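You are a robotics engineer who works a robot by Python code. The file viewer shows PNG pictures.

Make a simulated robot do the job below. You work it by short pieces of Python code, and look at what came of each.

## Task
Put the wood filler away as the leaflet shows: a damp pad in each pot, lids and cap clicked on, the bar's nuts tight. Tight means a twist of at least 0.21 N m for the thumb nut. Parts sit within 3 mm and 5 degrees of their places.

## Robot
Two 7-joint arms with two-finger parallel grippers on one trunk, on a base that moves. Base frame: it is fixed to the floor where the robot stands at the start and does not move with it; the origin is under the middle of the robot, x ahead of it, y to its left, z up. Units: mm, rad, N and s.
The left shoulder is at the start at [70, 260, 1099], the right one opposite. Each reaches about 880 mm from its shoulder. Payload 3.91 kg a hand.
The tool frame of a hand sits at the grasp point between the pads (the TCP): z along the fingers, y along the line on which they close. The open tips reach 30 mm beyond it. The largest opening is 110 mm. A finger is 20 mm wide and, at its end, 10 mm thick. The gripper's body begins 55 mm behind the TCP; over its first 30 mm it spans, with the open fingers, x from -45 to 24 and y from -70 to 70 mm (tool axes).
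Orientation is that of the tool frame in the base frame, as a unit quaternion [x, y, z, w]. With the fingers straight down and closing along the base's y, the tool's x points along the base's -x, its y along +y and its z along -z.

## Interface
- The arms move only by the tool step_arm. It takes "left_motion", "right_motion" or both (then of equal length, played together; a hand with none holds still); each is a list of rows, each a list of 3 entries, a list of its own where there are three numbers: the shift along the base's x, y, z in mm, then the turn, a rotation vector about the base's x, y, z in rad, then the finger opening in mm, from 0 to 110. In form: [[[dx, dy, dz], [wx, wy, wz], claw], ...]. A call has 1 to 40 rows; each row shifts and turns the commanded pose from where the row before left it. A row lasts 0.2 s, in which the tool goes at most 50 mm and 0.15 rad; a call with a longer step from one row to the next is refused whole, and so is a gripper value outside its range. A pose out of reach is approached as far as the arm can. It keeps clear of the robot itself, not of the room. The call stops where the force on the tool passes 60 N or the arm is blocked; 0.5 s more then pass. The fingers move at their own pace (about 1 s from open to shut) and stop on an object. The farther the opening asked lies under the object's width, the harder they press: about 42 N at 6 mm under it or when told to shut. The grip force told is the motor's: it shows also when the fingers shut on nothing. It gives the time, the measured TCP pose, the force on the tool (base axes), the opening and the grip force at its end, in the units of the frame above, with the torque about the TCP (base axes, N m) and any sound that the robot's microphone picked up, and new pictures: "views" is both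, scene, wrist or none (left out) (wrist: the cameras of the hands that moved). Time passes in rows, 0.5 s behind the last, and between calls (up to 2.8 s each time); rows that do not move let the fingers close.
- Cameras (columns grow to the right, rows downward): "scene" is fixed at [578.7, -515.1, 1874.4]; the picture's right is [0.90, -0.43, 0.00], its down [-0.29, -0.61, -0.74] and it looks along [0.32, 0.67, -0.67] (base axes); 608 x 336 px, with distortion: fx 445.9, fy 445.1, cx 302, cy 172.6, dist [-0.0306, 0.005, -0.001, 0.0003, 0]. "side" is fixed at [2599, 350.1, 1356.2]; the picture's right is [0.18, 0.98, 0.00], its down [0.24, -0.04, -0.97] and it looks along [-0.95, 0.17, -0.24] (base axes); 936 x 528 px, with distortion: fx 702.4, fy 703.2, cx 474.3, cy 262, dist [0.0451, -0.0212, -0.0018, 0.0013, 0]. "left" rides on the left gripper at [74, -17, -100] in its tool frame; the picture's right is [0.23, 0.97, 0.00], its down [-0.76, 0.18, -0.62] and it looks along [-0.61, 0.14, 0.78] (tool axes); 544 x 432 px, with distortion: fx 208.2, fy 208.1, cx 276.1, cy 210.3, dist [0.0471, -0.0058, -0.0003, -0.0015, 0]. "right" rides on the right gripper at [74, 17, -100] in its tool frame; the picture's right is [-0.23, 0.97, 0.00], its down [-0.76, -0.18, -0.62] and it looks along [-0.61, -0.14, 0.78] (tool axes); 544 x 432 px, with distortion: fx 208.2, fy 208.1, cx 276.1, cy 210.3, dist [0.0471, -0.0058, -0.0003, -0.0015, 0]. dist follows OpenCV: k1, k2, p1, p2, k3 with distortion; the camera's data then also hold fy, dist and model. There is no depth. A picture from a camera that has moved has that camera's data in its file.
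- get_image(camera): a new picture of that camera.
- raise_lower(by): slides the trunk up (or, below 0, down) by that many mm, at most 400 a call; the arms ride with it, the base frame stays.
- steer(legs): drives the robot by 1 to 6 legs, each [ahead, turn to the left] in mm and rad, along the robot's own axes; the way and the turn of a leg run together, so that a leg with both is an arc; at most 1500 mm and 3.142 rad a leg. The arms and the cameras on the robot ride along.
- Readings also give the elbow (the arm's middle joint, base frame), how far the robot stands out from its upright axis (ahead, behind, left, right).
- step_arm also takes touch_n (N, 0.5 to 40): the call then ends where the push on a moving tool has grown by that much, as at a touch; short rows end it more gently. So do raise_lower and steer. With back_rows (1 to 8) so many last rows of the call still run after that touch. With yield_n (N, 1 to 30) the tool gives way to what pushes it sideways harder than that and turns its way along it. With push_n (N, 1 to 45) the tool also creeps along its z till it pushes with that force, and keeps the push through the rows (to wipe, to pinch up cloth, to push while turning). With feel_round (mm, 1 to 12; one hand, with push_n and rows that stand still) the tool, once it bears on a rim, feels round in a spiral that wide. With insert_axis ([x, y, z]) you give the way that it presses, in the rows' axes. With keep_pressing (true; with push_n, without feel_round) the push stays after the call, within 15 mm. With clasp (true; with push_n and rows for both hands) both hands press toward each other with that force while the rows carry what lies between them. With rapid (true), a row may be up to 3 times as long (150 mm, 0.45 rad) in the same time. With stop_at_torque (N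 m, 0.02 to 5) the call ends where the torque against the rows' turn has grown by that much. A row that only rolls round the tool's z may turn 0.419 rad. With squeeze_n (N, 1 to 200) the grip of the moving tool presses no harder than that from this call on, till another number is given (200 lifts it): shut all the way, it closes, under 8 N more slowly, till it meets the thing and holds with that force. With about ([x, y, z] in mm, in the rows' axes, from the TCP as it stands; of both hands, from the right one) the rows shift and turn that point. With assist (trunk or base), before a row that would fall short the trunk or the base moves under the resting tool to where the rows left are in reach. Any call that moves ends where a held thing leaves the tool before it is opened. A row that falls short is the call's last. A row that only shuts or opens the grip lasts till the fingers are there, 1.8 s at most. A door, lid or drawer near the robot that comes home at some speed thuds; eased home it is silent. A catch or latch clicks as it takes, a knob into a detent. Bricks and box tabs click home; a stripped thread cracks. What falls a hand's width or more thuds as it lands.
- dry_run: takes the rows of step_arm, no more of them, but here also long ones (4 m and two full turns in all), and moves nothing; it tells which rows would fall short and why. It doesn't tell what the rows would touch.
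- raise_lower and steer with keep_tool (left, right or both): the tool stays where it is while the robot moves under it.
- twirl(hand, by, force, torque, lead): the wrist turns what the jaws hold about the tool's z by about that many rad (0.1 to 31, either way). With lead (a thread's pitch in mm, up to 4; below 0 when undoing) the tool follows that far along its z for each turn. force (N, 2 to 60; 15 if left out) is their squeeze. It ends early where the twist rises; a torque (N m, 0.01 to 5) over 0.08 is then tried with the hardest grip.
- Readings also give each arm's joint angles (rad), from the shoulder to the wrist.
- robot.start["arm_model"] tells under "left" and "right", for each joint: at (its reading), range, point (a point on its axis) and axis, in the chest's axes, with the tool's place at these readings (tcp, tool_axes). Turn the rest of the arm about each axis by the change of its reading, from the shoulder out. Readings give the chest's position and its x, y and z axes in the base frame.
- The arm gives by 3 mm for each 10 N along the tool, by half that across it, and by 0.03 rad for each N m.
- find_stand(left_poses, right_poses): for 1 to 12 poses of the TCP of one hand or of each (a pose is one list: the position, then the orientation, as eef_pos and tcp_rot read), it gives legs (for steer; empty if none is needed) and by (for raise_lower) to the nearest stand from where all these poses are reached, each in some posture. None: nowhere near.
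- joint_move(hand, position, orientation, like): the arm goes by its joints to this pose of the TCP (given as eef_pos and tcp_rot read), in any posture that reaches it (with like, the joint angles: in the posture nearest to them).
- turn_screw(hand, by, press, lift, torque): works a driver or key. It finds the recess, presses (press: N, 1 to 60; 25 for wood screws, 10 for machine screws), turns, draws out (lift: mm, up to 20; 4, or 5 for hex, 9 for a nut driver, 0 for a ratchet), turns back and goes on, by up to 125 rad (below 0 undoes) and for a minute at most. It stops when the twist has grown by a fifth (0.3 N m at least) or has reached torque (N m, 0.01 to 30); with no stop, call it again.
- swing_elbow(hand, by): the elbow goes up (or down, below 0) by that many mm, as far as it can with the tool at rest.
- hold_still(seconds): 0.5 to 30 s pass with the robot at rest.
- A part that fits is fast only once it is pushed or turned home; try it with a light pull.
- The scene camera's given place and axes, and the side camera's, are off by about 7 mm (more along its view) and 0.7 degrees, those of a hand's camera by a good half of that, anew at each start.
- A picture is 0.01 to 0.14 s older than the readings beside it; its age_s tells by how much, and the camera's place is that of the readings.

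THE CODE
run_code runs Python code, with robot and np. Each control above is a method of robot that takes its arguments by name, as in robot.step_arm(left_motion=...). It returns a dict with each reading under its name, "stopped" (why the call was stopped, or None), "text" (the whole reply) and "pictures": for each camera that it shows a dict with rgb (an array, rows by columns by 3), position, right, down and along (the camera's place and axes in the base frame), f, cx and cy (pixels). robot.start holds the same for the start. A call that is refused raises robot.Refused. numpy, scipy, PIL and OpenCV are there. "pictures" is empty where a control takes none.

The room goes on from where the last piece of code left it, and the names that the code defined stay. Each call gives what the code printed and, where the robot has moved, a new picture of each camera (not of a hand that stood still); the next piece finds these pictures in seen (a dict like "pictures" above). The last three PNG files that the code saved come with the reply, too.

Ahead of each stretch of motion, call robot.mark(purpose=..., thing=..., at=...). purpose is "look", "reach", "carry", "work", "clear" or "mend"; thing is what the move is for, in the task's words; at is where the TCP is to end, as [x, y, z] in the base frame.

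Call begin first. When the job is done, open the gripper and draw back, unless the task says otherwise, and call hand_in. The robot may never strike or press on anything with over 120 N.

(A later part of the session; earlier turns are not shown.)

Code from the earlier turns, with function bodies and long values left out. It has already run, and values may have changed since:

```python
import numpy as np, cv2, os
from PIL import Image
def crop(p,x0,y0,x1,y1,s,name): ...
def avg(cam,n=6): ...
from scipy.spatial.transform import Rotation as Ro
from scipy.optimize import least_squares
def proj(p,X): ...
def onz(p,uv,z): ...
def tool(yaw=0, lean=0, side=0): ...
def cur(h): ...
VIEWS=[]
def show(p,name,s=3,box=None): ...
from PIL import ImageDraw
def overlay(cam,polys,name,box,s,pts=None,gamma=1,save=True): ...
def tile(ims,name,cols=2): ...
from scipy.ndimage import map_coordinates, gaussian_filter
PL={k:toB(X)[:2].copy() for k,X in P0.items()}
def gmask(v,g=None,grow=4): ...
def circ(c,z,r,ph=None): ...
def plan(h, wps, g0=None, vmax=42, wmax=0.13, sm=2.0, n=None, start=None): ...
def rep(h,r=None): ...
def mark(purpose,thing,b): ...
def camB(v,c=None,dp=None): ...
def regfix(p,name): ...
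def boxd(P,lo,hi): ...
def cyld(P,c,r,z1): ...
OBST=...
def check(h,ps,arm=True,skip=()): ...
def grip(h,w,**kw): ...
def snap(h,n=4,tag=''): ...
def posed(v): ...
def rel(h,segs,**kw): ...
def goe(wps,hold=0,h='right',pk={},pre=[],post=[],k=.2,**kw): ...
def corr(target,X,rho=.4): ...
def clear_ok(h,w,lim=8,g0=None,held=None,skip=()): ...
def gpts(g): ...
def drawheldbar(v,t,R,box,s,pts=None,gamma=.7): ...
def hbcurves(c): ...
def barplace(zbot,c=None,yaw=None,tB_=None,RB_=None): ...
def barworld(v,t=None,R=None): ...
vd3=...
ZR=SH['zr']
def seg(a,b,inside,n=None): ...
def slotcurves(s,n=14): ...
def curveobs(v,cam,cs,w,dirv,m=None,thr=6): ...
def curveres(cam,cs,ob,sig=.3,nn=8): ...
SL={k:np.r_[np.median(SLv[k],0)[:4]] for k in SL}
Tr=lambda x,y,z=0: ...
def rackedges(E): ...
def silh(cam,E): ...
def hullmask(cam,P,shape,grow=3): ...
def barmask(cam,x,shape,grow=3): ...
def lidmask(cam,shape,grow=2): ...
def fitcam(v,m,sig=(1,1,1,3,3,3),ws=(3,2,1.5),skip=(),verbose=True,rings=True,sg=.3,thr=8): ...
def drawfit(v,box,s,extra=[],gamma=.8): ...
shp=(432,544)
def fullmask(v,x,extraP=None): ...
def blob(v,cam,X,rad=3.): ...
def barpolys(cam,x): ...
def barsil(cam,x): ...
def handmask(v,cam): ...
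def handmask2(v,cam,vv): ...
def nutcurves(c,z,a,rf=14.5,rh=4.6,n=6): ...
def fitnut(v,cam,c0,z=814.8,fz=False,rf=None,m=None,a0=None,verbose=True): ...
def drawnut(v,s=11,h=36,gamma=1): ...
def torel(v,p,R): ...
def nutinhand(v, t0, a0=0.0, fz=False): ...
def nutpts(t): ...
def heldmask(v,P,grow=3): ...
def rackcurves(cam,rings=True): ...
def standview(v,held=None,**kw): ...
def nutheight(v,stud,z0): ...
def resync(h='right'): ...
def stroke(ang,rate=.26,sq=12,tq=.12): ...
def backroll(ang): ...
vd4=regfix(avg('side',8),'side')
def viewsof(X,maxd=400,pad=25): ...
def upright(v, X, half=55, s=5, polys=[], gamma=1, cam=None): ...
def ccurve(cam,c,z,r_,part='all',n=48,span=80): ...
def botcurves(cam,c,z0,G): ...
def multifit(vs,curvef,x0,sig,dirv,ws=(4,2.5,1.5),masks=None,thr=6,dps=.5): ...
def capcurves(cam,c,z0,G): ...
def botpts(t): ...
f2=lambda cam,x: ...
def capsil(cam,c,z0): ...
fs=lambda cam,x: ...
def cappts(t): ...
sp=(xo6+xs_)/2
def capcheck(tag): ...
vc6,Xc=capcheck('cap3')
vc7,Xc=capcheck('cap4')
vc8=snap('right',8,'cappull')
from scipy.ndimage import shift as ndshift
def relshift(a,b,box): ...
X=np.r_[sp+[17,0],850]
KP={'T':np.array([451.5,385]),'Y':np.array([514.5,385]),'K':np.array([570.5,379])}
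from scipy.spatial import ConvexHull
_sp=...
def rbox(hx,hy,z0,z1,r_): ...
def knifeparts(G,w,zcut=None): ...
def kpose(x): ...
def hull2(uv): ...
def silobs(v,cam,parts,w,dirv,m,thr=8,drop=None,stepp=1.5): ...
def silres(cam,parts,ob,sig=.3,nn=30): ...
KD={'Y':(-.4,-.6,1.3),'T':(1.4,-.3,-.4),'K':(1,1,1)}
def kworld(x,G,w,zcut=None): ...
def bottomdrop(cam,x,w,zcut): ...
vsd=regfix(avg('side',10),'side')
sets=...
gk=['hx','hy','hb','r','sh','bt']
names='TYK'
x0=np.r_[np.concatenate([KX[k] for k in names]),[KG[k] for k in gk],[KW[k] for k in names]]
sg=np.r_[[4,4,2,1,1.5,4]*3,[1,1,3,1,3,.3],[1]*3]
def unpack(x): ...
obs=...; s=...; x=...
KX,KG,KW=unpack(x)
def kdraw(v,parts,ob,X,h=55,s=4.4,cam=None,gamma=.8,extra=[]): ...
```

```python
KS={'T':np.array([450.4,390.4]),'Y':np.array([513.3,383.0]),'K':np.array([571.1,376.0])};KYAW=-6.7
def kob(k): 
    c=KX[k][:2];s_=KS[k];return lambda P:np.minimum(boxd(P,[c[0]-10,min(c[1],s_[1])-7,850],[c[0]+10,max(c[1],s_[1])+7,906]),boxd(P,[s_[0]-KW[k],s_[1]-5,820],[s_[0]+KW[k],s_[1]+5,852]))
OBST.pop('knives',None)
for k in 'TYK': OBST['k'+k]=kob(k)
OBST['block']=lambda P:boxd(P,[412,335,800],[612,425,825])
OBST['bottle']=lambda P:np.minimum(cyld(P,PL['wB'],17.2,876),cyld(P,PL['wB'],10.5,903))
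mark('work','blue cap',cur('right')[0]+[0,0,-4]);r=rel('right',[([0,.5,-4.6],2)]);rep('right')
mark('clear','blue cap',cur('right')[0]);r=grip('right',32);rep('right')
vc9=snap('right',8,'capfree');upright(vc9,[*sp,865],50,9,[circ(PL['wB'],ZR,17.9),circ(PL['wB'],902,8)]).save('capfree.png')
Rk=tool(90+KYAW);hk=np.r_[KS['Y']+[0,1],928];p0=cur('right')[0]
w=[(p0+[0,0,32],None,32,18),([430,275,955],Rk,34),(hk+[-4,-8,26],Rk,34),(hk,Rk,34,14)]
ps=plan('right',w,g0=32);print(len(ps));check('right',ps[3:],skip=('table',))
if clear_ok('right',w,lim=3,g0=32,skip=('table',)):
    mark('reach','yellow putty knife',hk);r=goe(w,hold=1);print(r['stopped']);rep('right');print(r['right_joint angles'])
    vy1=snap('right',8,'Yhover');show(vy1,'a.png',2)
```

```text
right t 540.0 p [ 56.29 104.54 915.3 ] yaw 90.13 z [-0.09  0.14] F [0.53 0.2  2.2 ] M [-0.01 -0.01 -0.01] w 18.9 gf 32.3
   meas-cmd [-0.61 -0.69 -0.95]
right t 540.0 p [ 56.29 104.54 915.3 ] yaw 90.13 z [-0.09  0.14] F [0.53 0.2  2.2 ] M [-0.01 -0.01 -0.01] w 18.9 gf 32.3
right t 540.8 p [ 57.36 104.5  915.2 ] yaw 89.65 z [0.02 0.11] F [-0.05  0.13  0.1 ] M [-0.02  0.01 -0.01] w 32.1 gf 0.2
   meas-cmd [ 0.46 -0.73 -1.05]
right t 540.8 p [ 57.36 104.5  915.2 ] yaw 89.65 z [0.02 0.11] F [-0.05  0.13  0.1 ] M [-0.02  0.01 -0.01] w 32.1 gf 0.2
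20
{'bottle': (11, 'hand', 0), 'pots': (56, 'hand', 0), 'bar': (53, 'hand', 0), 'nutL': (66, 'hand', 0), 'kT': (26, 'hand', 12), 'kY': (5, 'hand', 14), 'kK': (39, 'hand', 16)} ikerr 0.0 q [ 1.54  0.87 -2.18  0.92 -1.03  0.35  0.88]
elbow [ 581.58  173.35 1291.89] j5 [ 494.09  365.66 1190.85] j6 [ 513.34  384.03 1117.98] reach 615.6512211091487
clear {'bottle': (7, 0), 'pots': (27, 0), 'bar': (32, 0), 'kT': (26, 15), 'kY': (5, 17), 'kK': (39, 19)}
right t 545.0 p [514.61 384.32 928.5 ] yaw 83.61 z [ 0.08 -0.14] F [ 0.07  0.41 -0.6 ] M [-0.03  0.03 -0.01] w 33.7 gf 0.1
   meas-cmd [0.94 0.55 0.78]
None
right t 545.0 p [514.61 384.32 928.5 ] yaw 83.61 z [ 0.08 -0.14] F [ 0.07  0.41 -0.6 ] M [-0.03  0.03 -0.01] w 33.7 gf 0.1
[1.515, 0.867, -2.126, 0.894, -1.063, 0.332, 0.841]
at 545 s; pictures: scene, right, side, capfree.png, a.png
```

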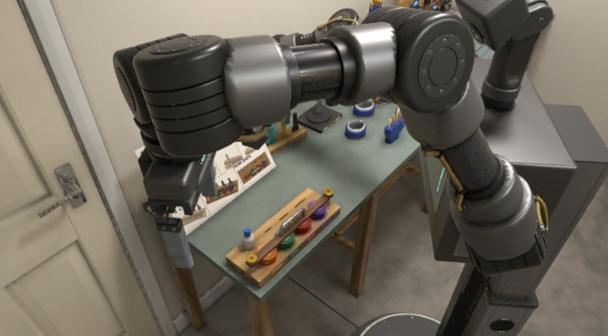

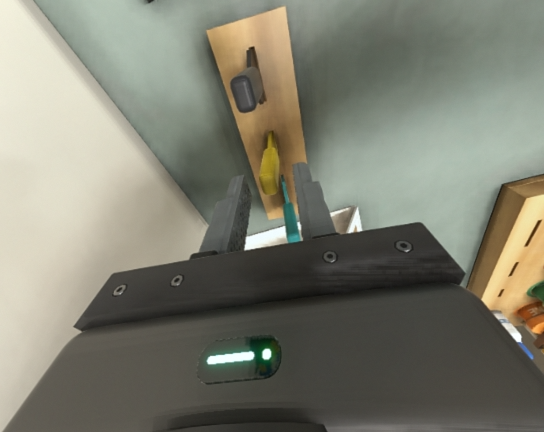

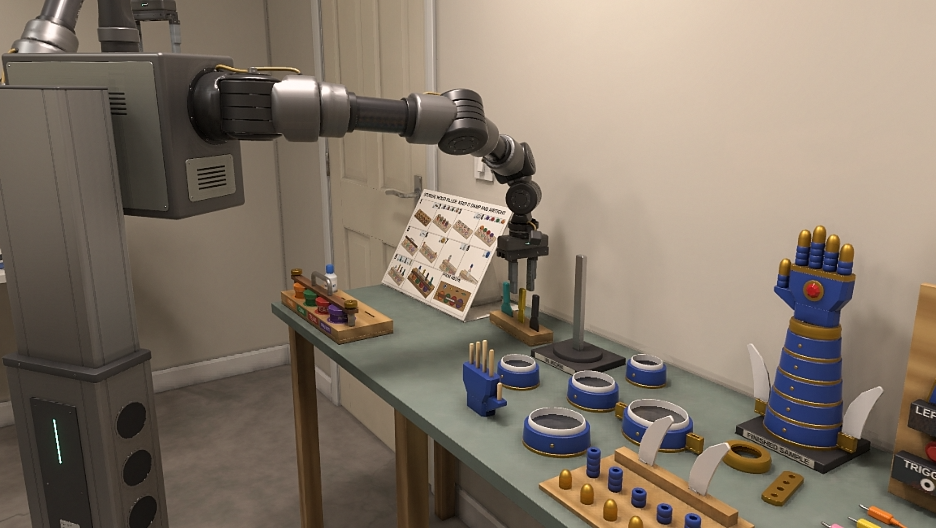

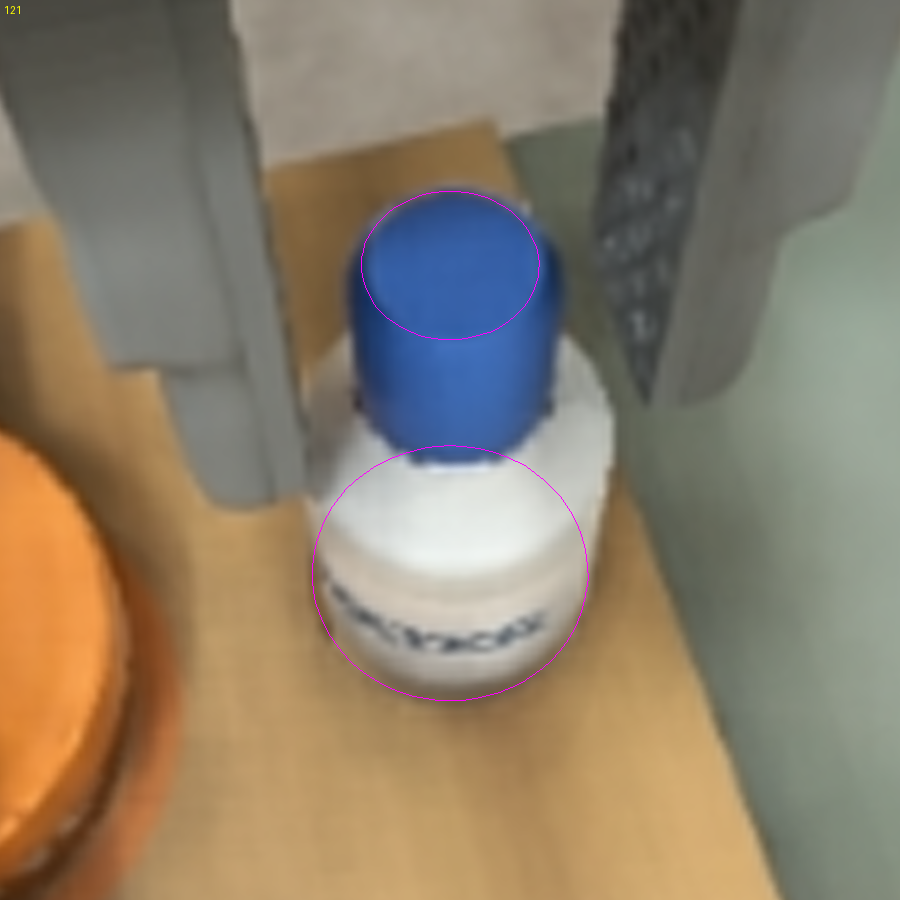

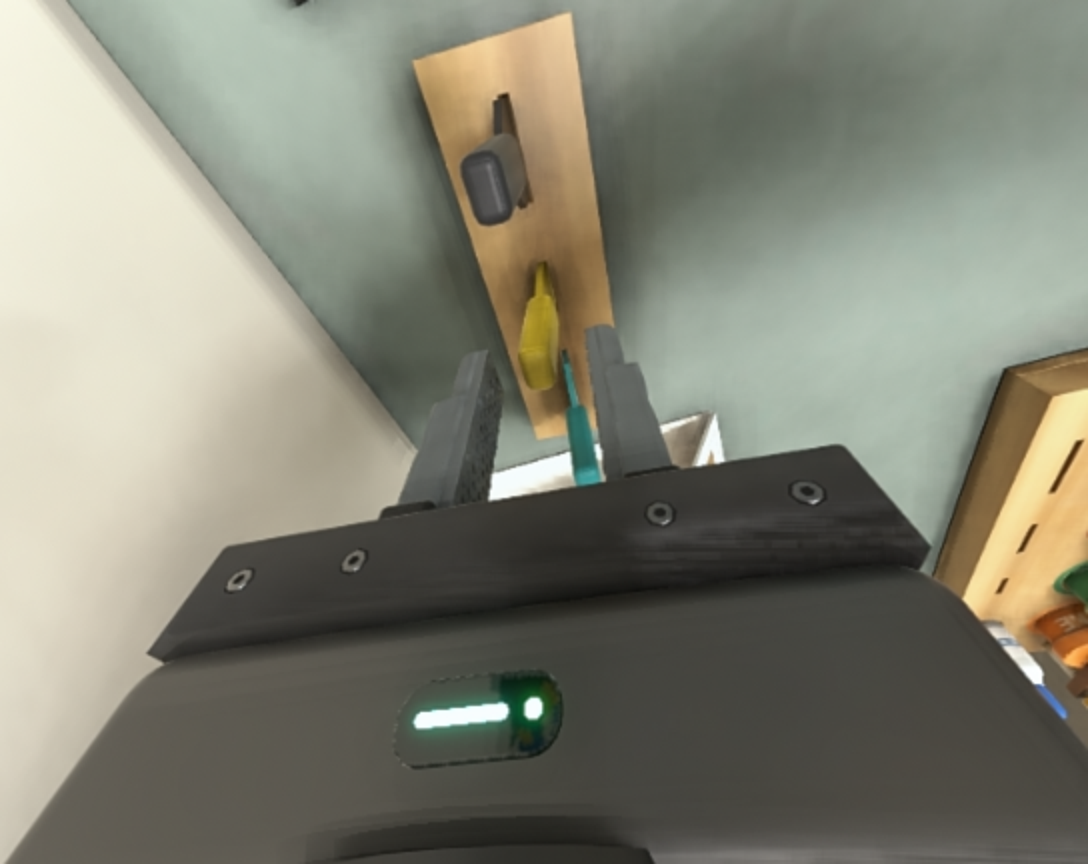

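```python
cam=camB(vy1)
cs4=[onz(cam,np.array(p)/2-.25,825) for p in((414,61),(570,12),(537,439))];print(np.round(cs4,1))
def blkcurves(cam,x):
    c=np.r_[x[:2],x[5]];R=Ro.from_euler('z',x[2],degrees=True).as_matrix();hl,hw=x[3:5];T=lambda a,b:c+R@[a,b,0];q=R.T@(cam['position']-c);cs={}
    if q[1]<hw-3: cs['b']=seg(T(-hl+3,hw),T(hl-3,hw),R@[0,-1,0],60)
    if q[1]>-hw+3: cs['f']=seg(T(-hl+3,-hw),T(hl-3,-hw),R@[0,1,0],60)
    if q[0]<hl-3: cs['r']=seg(T(hl,-hw+3),T(hl,hw-3),R@[-1,0,0],20)
    if q[0]>-hl+3: cs['l']=seg(T(-hl,-hw+3),T(-hl,hw-3),R@[1,0,0],20)
    return cs
def kmask(v,cam,ks='TYK',grow=2):
    m=np.zeros(v['rgb'].shape[:2],np.uint8)
    for k in ks:
        for P in kworld(KX[k],KG,KW[k],825): m|=hullmask(cam,P,m.shape,grow)
    return m
mid=(cs4[1]+cs4[2])/2;x0=np.r_[mid[:2],-6.7,np.linalg.norm(cs4[0]-cs4[2])/2,np.linalg.norm(cs4[0]-cs4[1])/2,825]
vs=[vy1,VIEWS[106],VIEWS[107],VIEWS[12]]
BK,cs_,obs=multifit(vs,blkcurves,x0,[3,3,1,3,2,2],(-1,.1,.8),masks=[gmask(v)|v.get('xm',0)|kmask(v,camB(v)) for v in vs])
print([c['position']-camB(v)['position'] for c,v in zip(cs_,vs)])
Rb_=Ro.from_euler('z',BK[2],degrees=True).as_matrix()
for k in 'TYK': print(k,(Rb_.T@np.r_[KS[k]-BK[:2],0]).round(2))
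def fitknife(v,k,x0,cam=None,zcut=825,sig=(2,2,1.5,1,1,2),ws=(3,2,1.5),m=None,extra=None,verbose=True):
    cam=camB(v) if cam is None else cam;x=np.array(x0,float);m=gmask(v,grow=1) if m is None else m
    for w_ in ws:
        ob=silobs(v,cam,kworld(x,KG,KW[k],zcut),w_,KD[k],m,drop=None if zcut is None else bottomdrop(cam,x,KW[k],zcut))
        s=least_squares(lambda x:np.r_[silres(cam,kworld(x,KG,KW[k],zcut),ob),(x-x0)/np.array(sig),[] if extra is None else extra(x)],x,loss='soft_l1',f_scale=.7,x_scale=sig,max_nfev=25);x=s.x
    if verbose: print(k,x.round(2),'+-',np.sqrt(np.diag(np.linalg.inv(s.jac.T@s.jac))).round(2),[len(o) for o in ob],'rms',np.sqrt(np.mean(s.fun**2)).round(2))
    v['_k']=(cam,kworld(x,KG,KW[k],zcut),ob);return x
def kimg(v,X,h,s,gamma=.8,extra=[]):
    cam,parts,ob=v['_k'];pl=[]
    for P in parts: hh=ConvexHull(proj(cam,P));pl.append(P[np.r_[hh.vertices,hh.vertices[0]]])
    c=proj(cam,X)[0];return overlay(cam,pl+extra,'',np.r_[c-h,c+h].astype(int),s,np.vstack(ob),gamma,False)
ims=[]
for k in 'YK':
    x=fitknife(vy1,k,np.r_[KX[k][:3],BK[2],KX[k][4:]]);t,R=kpose(x);print('  at 816',(t+R@[0,0,816-t[2]]).round(2));ims.append(kimg(vy1,[*x[:2],870],45,9))
tile(ims,'b.png',2)
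overlay(cs_[0],[c[0] for c in blkcurves(cs_[0],BK).values()],'c.png',(190,0,330,240),4)
```

```text
[[609.3 400.1 825. ]
 [602.4 341.5 825. ]
 [421.  423.3 825. ]]
[511.46 382.42  -6.82  95.18  30.13 824.94] +- [0.38 0.52 0.06 0.42 0.16 0.79] rms 0.17
[array([-0.31, -0.05, -0.02]), array([-0.17,  0.04,  0.13]), array([0.27, 0.16, 0.  ]), array([ 0.21, -0.15, -0.1 ])]
T [-61.58   0.68   0.  ]
Y [1.75 0.8  0.  ]
K [59.98  0.71  0.  ]
Y [509.53 388.61 897.05  -6.86   0.47  -2.33] +- [1.18 0.55 1.85 0.84 0.8  0.5 ] [41, 4] rms 1.3
  at 816 [508.87 385.31 816.07]
K [571.74 379.5  904.54  -7.14  -0.15  -2.54] +- [0.13 0.18 0.72 0.46 0.22 0.16] [49, 12] rms 0.45
  at 816 [571.97 375.57 816.09]
at 545 s; pictures: b.png, c.png
```

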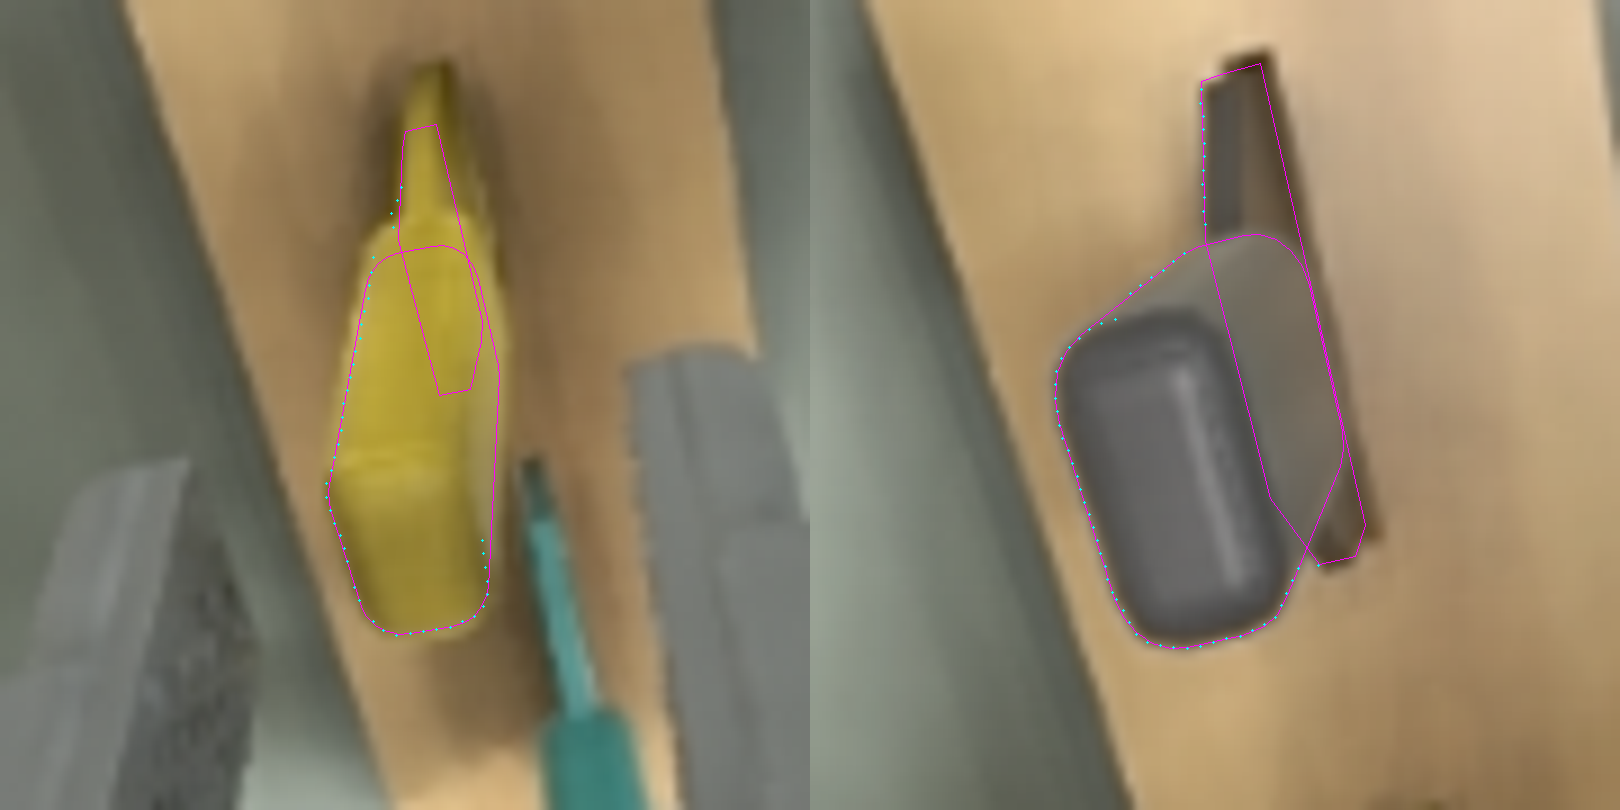

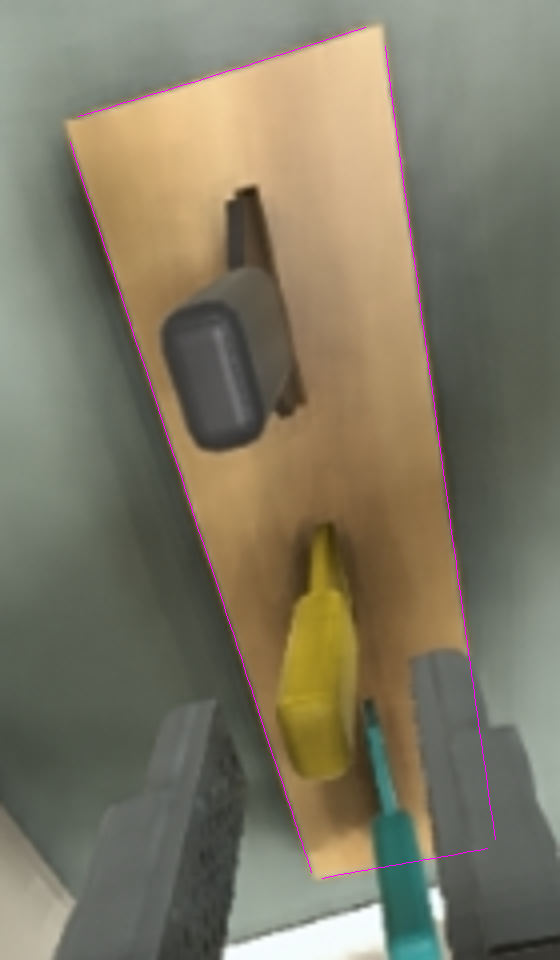

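```python
KYAW=BK[2];Rk=tool(90+KYAW);KO={'T':-61.6,'Y':1.8,'K':60.1}
def blockview(v,ks='TYK'):
    cam=camB(v);x,cs_,obs=multifit([v],lambda c,x:blkcurves(c,np.r_[x[:2],x[2],BK[3:]]),BK[:3],[2,2,.3],(-1,.1,.8),masks=[gmask(v)|kmask(v,cam,ks,3)],ws=(3,1.5),dps=.01)
    R=Ro.from_euler('z',x[2],degrees=True).as_matrix();return {k:x[:2]+(R@[KO[k],0,0])[:2] for k in KO},x[2]
KD['Y']=(-.2,-.7,1.)
S,yw=blockview(vy1);x=fitknife(vy1,'Y',np.r_[KX['Y'][:2],905.2,yw,0,-2.4],sig=(1,1,.3,.5,.5,1),ws=(2,1.5));kimg(vy1,[*x[:2],870],45,9).save('b.png')
t,R=kpose(x);print('slot',S['Y'],'blade at 816',(t+R@[0,0,816-t[2]]).round(2))
def gripknife(v,k,S,yw,name):
    R=tool(90+yw);d,rv=torel(v,[*S[k],893],R);d[:2]=corr(S[k],posed(v)[0],rho=.5);print('d',d,np.degrees(rv))
    mark('reach',name,[*S[k],893])
    r=rel('right',[(d*[1,1,.6],3,32,rv),(d*[0,0,.4],3,26)]);print(r['stopped']);rep('right')
    v2=snap('right',8,k+'at');S2,yw2=blockview(v2,KLEFT);p0,R0=posed(v2);tt=R0.T@(np.r_[S2[k],816]-p0);print('slot in tool',tt.round(2),'yaw diff',yw2+90-np.degrees(np.arctan2(-R0[1,1],-R0[0,1])))
    return v2,S2,yw2,tt
KLEFT='TYK'
vy2,S2,yw2,tt=gripknife(vy1,'Y',S,yw,'yellow putty knife');show(vy2,'a.png',2)
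```

```text
[511.78 382.45  -6.79] +- [0.06 0.09 0.08] rms 0.16
Y [514.34 385.95 905.17  -6.64  -0.    -2.2 ] +- [0.23 0.16 0.29 0.49 0.37 0.24] [36, 6] rms 0.95
slot [513.56 382.23] blade at 816 [514.34 382.53 816.07]
d [ -0.32  -2.1  -35.71] [ 0.11  0.06 -0.44]
right t 546.6 p [512.19 381.34 891.  ] yaw 83.13 z [ 0.19 -0.17] F [0.17 0.14 0.2 ] M [ 0.01 -0.01  0.01] w 25.7 gf 0.0
   meas-cmd [-1.16 -0.32 -1.02]
None
right t 546.6 p [512.19 381.34 891.  ] yaw 83.13 z [ 0.19 -0.17] F [0.17 0.14 0.2 ] M [ 0.01 -0.01  0.01] w 25.7 gf 0.0
[511.65 381.98  -6.84] +- [0.05 0.08 0.08] rms 0.2
slot in tool [ 1.23 -0.56 75.7 ] yaw diff 0.07498570410407979
at 547 s; pictures: scene, right, side, b.png, a.png
```

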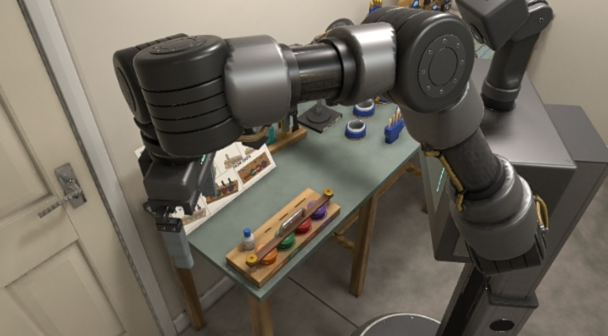

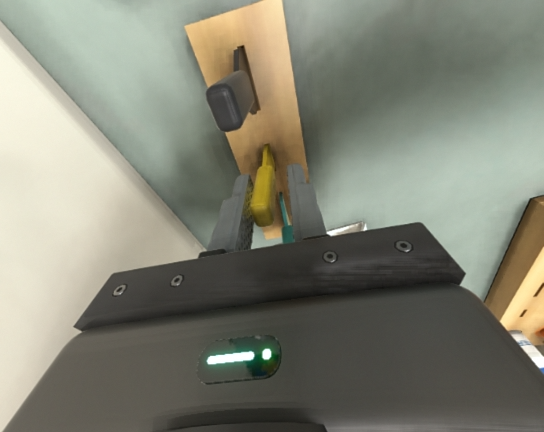

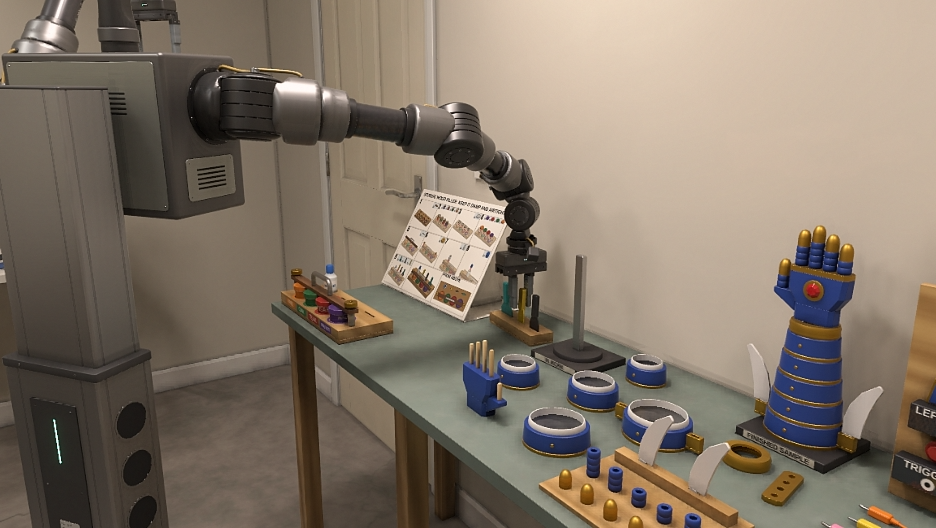

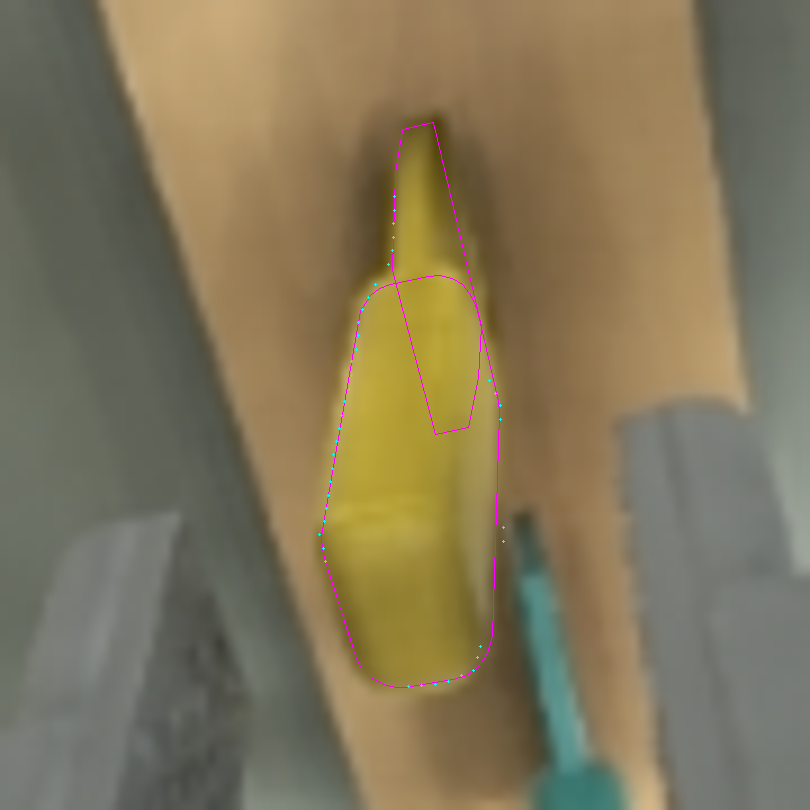

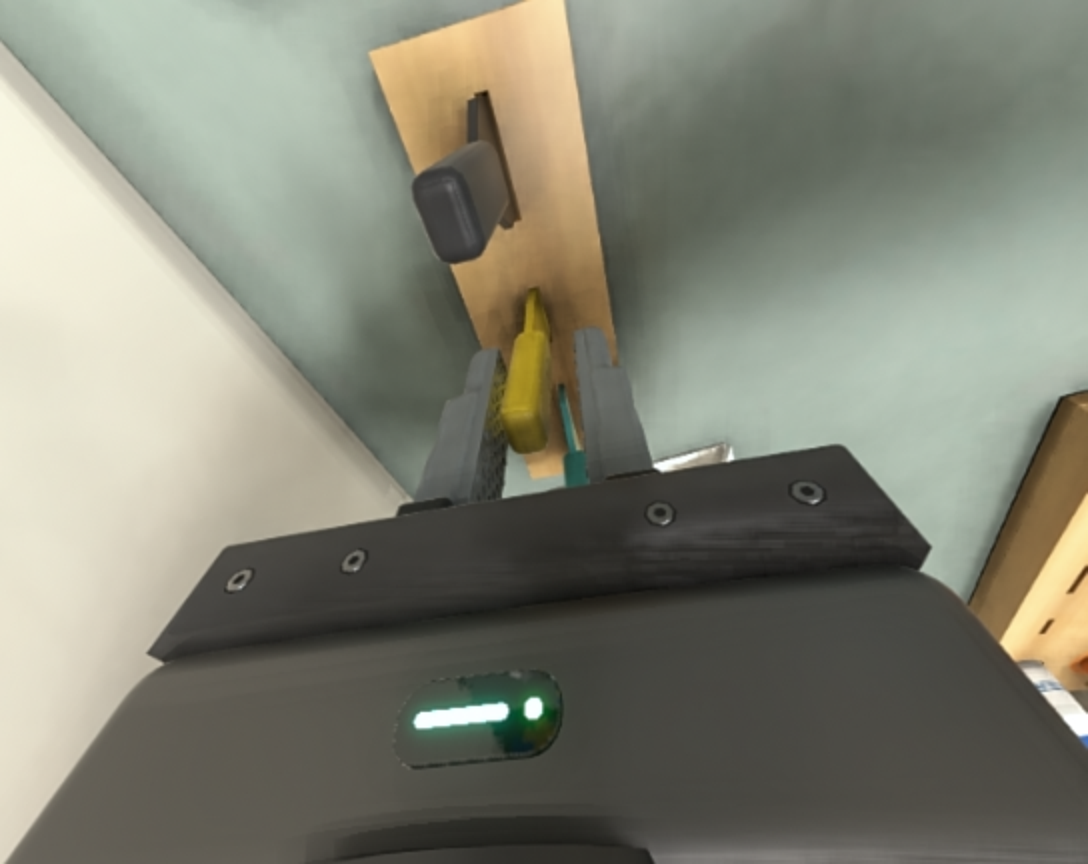

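```python
Rr90=tool(90.22)
def knifepts(k,tK,L=105): return np.array([[sx*x,sy*y,0] for sx in(1,0,-1) for sy in(1,-1) for x,y in((KW[k],1.7),)])[None].repeat(2,0).reshape(-1,3)+np.repeat([[0,0,L],[0,0,67]],6,0)+tK
def carryknife(k,slot,name,tt,L=105,gap=3.5):
    global KLEFT
    r=grip('right',0,squeeze_n=25);rep('right')
    v3=snap('right',8,k+'grip');p0,R0=posed(v3);tK=np.array([tt[0],0,p0[2]-905.2]);print('top in tool',tK)
    if not 9<r['right_grip_width']<13.5: print('odd width');return v3,None,tK
    KLEFT=KLEFT.replace(k,'');OBST.pop('k'+k)
    hs=np.r_[SL[slot][:2],ZR+gap+L]-Rr90@tK;p0=cur('right')[0];print('hover',hs)
    w=[(p0+[0,0,24],None,0,10),(p0+[0,-1,46],None,0,20),(p0+[-20,-60,55],None,0),([425,265,945],Rr90,0),(hs+[14,10,16],Rr90,0),(hs,Rr90,0,9)]
    if not clear_ok('right',w,lim=3,held=knifepts(k,tK,L),skip=('table','block')): return v3,None,tK
    mark('carry',name,hs);r=goe(w,hold=2,k=1. if False else .2);print(r['stopped']);rep('right');print(r['right_joint angles'])
    v4=snap('right',10,k+'slot');return v3,v4,tK
vy3,vy4,tK=carryknife('Y','s1','yellow putty knife',tt)
if vy4 is not None:
    show(vy4,'a.png',2);crop(vy4,235,110,315,240,8,'b.png')
    vsd=regfix(avg('side',10),'side');upright(vsd,[135,105,880],60,7).save('c.png')
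```

```text
right t 547.7 p [512.54 381.4  890.7 ] yaw 83.13 z [ 0.19 -0.17] F [-1.23  0.44  0.7 ] M [ 0.02 -0.02  0.01] w 11.3 gf 25.0
   meas-cmd [-0.8  -0.26 -1.32]
right t 547.7 p [512.54 381.4  890.7 ] yaw 83.13 z [ 0.19 -0.17] F [-1.23  0.44  0.7 ] M [ 0.02 -0.02  0.01] w 11.3 gf 25.0
top in tool [  1.23   0.   -13.79]
hover [133.99 104.93 926.5 ]
clear {'pots': (38, 20), 'bar': (41, 20), 'rack': (3, 20), 'kT': (27, 4), 'kK': (27, 0)}
right t 552.2 p [134.87 104.26 926.6 ] yaw 89.90 z [-0.42  0.21] F [ 0.06 -0.36 -0.2 ] M [0.02 0.   0.  ] w 11.3 gf 25.4
   meas-cmd [ 0.3  -0.62 -0.01]
None
right t 552.2 p [134.87 104.26 926.6 ] yaw 89.90 z [-0.42  0.21] F [ 0.06 -0.36 -0.2 ] M [0.02 0.   0.  ] w 11.3 gf 25.4
[1.487, 0.255, -1.895, 1.501, -1.215, -0.061, 1.857]
at 552 s; pictures: scene, right, side, a.png, b.png, c.png
```

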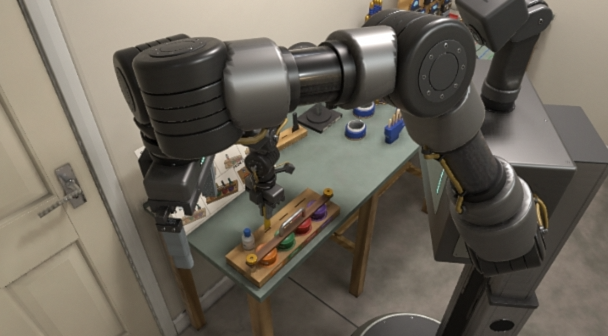

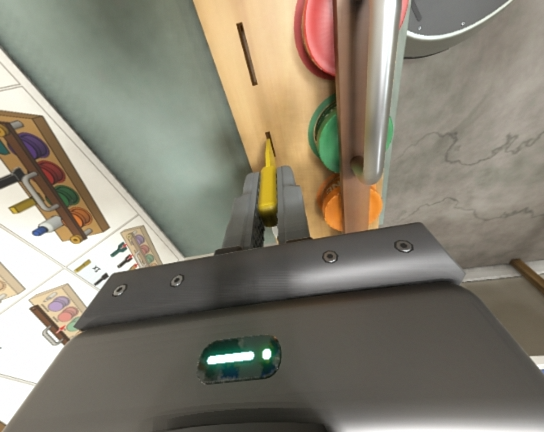

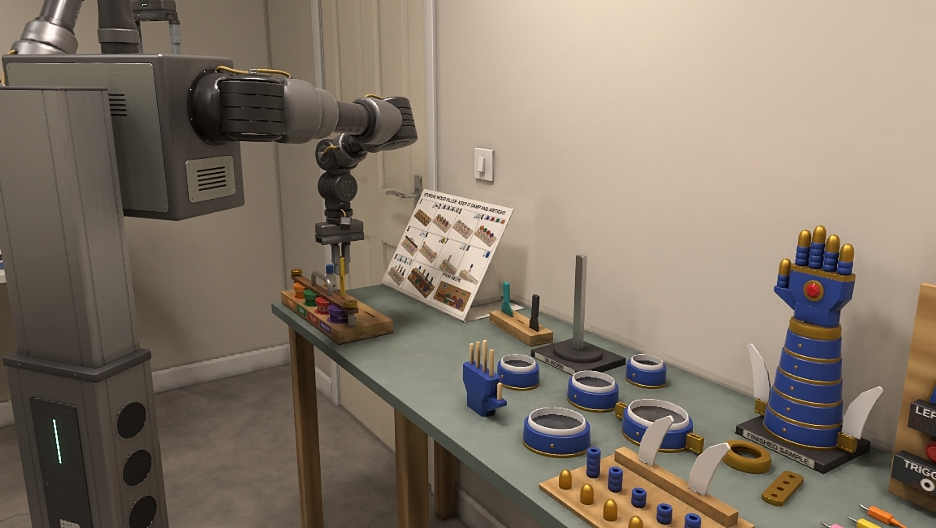

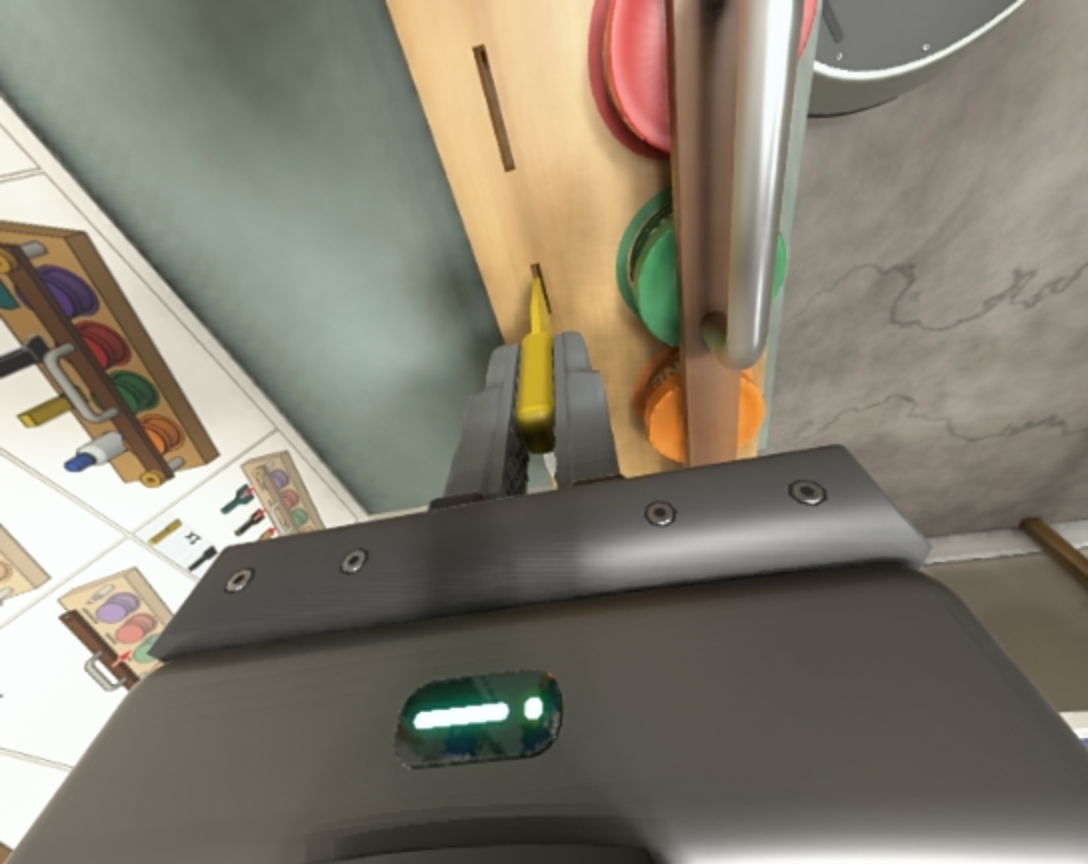

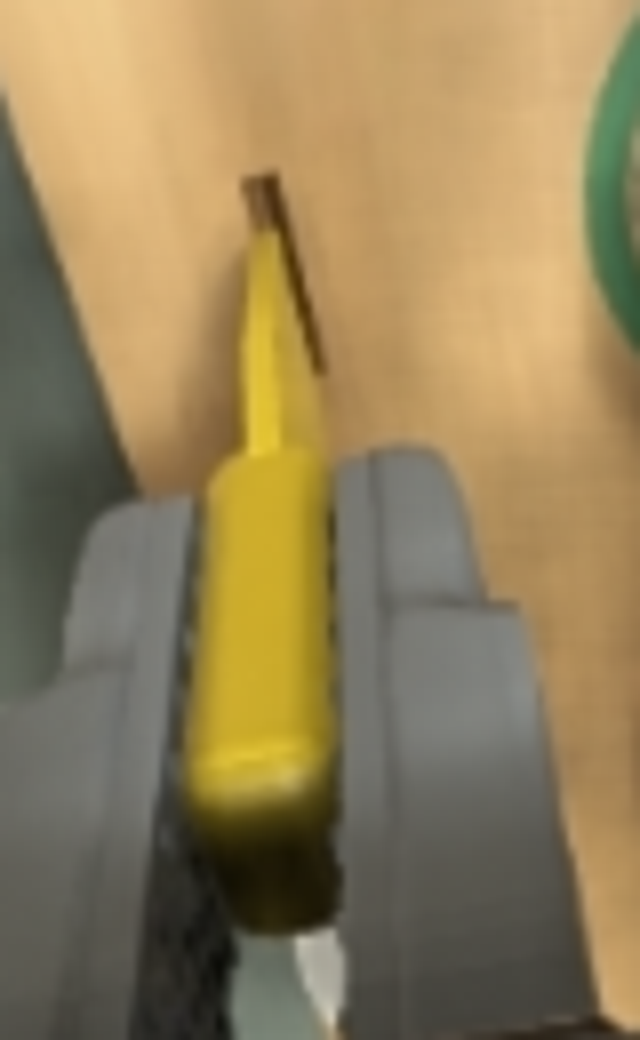

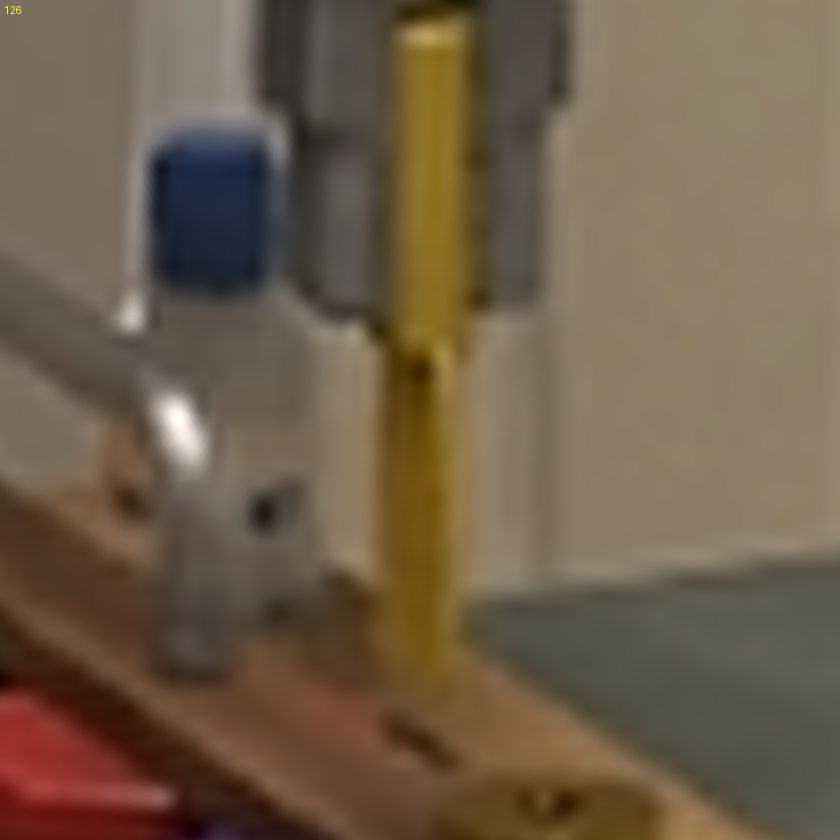

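```python
def heldknife(v,k,tK,slot,side=None,Lsig=3.,verbose=True,xm=None):
    p0,R0=posed(v);F=np.diag([1.,-1,-1])
    def xw0(): p0,R0=posed(v);return np.r_[p0+R0@tK,Ro.from_matrix(R0@F).as_euler('zyx',degrees=True)]
    cam=camB(v);m=np.zeros(shp,np.uint8)
    for P in kworld(xw0(),KG,KW[k]): m|=hullmask(cam,P,shp,3)
    for kk,c in KPL.items():
        for P in kworld(c,KG,KW[kk]): m|=hullmask(cam,P,shp,4)
    m|=hullmask(cam,np.vstack([circ(PL['wB'],z,17.5) for z in(832,903)]),shp,2)
    v['xm']=m;standview(v,None,verbose=verbose);del v['xm']
    cam=camB(v);x0=np.r_[xw0(),KG['L']];x=x0.copy();sig=np.array([1.,.25,.5,.3,.4,.35,Lsig]);m=gmask(v,grow=-0)
    if xm is not None: m=m|xm
    parts=lambda x:kworld(x[:6],{**KG,'L':x[6]},KW[k])
    for w_ in(2.5,1.5,1.2):
        ob=silobs(v,cam,parts(x),w_,KD[k],m,thr=6,stepp=.8)
        if side is not None:
            cs=vd3['_cam'];ms=hullmask(cs,p0+gpts(12)@R0.T,side['rgb'].shape[:2],1);os_=silobs(side,cs,parts(x),min(w_,1.5),KD[k],ms,thr=5,stepp=.7)
        s=least_squares(lambda x:np.r_[silres(cam,parts(x),ob,.3,20),[] if side is None else silres(cs,parts(x),os_,.3,10),(x-x0)/sig],x,loss='soft_l1',f_scale=.7,x_scale=sig,max_nfev=25);x=s.x
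    t,R=kpose(x);tip=t+R@[0,0,x[6]];v['_k']=(cam,parts(x),ob)
    print('knife',x.round(2),'d',(x-x0).round(2),'+-',np.sqrt(np.diag(np.linalg.inv(s.jac.T@s.jac))).round(2),[len(o) for o in ob],'rms',np.sqrt(np.mean(s.fun**2)).round(2));print('tip',tip.round(2),'slot',SL[slot][:2].round(2))
    return x,tip
KPL={}
xk,tip=heldknife(vy4,'Y',tK,'s1',vsd)
sl=lambda s_:[c[0] for c in slotcurves(SL[s_]).values()]
tile([kimg(vy4,tip+[0,0,25],30,13,extra=sl('s1')),kdraw(vsd,kworld(xk[:6],{**KG,'L':xk[6]},KW['Y']),None,[135,105,865],43,9,cam=vd3['_cam'],extra=sl('s1'))],'a.png',2)
```

```text
dp [-0.28  0.09 -0.07 -0.44  0.43  1.25] +- [0.28 0.29 0.29 2.85 2.83 1.31] [('eb', 42), ('s1r', 3), ('s2f', 14), ('s2b', 14), ('s2l', 3), ('s2r', 3), ('wG', 20), ('wR', 19)] rms 0.35
knife [134.71 104.02 941.13  -1.27   0.56   0.62 -96.59] d [-0.21 -0.06 -0.06 -1.31  0.17  0.47  3.41] +- [0.39 0.19 0.39 0.52 0.31 0.16 1.03] [16, 71] rms 0.81
tip [133.76 105.07 844.55] slot [135.21 104.93]
at 552 s; pictures: a.png
```

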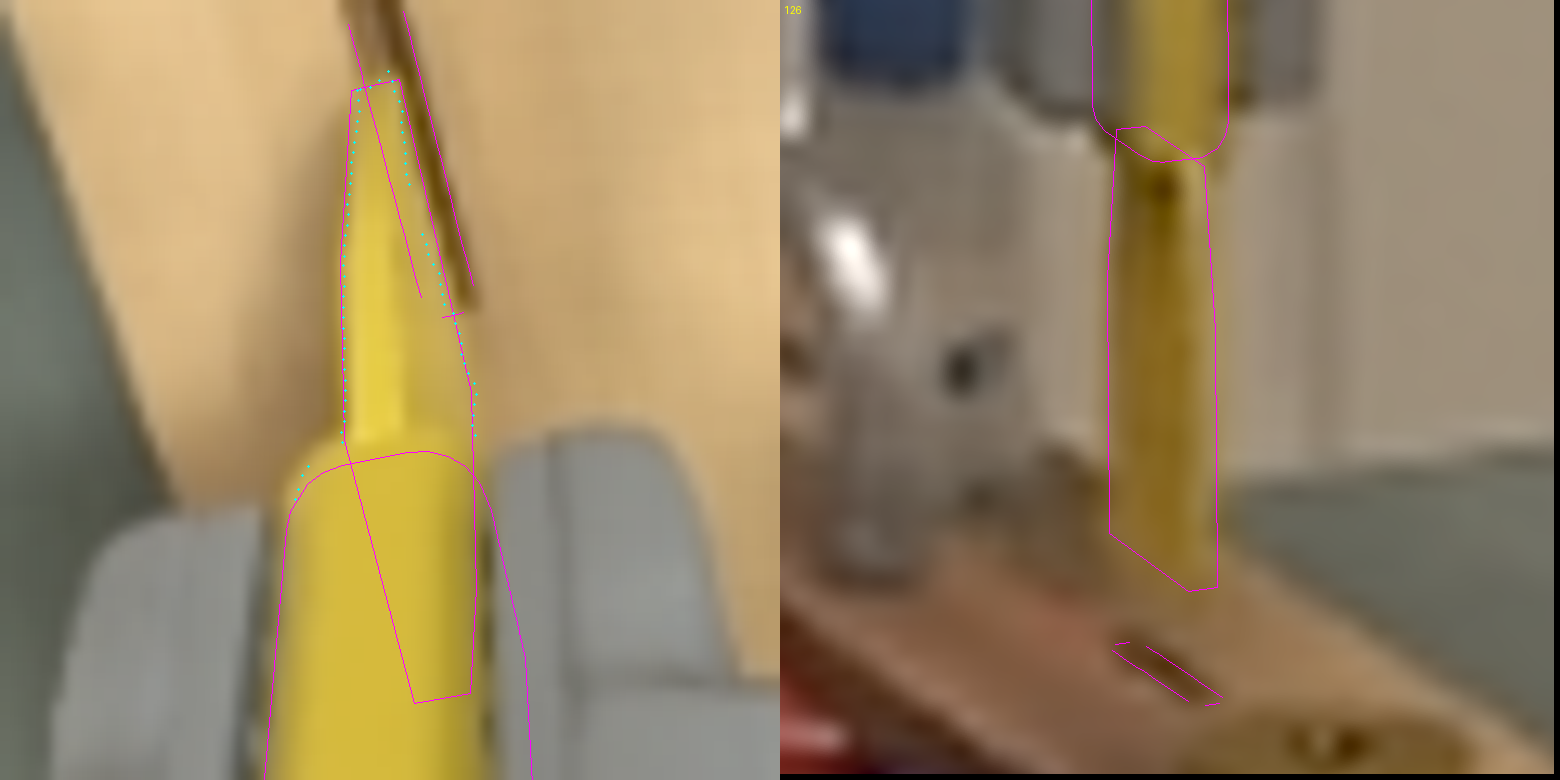

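```python
def planeview(v,cam,u,vc,z0,z1,s=20,hw=9,col=None,sz=6):
    # picture resampled on the vertical plane at u: columns v, rows z
    vs_=vc+(np.arange(int(2*hw*s))+.5)/s-hw;zs=z1-(np.arange(int((z1-z0)*sz))+.5)/sz
    P=np.stack(np.broadcast_arrays(u,vs_[None,:],zs[:,None]),-1);uv=proj(cam,P.reshape(-1,3)).reshape(*P.shape[:2],2).astype(np.float32)
    return cv2.remap(v['rgb'].astype(np.float32),uv[...,0],uv[...,1],cv2.INTER_CUBIC),vs_,zs
cam=camB(vy4);I,vs_,zs=planeview(vy4,cam,134.1+11.8,105,822,880,s=30,hw=8,sz=12)
Y=I[...,1]-I[...,2]
for z in(872,866,860,854,850,847,845,843,841):
    row=Y[np.argmin(abs(zs-z))];b=row.max();i=row.argmax();lo=np.median(row[-60:]);h=(b+lo)/2;j=np.where(row>h)[0];print(z,'peak v %.2f'%vs_[i],'half',vs_[j[0]].round(2),vs_[j[-1]].round(2),'lvl',b.round(),lo.round())
im=Image.fromarray(np.clip(I,0,255).astype(np.uint8));im2=Image.fromarray(np.clip((Y-50)*2.3,0,255).astype(np.uint8)).convert('RGB')
for q in(im,im2):
    d=ImageDraw.Draw(q);d.line([(240,0),(240,700)],fill=(255,0,255))
    for z in range(830,880,10): d.line([(0,(880-z)*12),(30,(880-z)*12)],fill=(255,0,255));d.text((34,(880-z)*12-5),str(z),fill=(255,0,255))
tile([im,im2],'a.png',2)
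Ys=vsd['rgb'].astype(float);Ys=np.clip((Ys[...,1]-Ys[...,2]-10)*3.2,0,255).astype(np.uint8)
upright(dict(vsd,rgb=np.repeat(Ys[...,None],3,2)),[135,105,865],43,9,[np.array([[134.1-12,105,z],[134.1+12,105,z]]) for z in(836,841,846)],cam=vd3['_cam']).save('b.png')
```

```text
872 peak v 104.15 half 101.72 105.92 lvl 130.0 53.0
866 peak v 104.15 half 101.98 105.85 lvl 123.0 53.0
860 peak v 104.22 half 102.25 105.78 lvl 115.0 54.0
854 peak v 104.25 half 102.68 105.78 lvl 106.0 57.0
850 peak v 104.32 half 102.85 105.85 lvl 97.0 56.0
847 peak v 104.42 half 103.18 105.95 lvl 85.0 57.0
845 peak v 104.68 half 103.65 106.12 lvl 72.0 57.0
843 peak v 105.38 half 104.65 106.12 lvl 60.0 58.0
841 peak v 112.98 half 112.42 112.98 lvl 59.0 58.0
at 552 s; pictures: a.png, b.png
```

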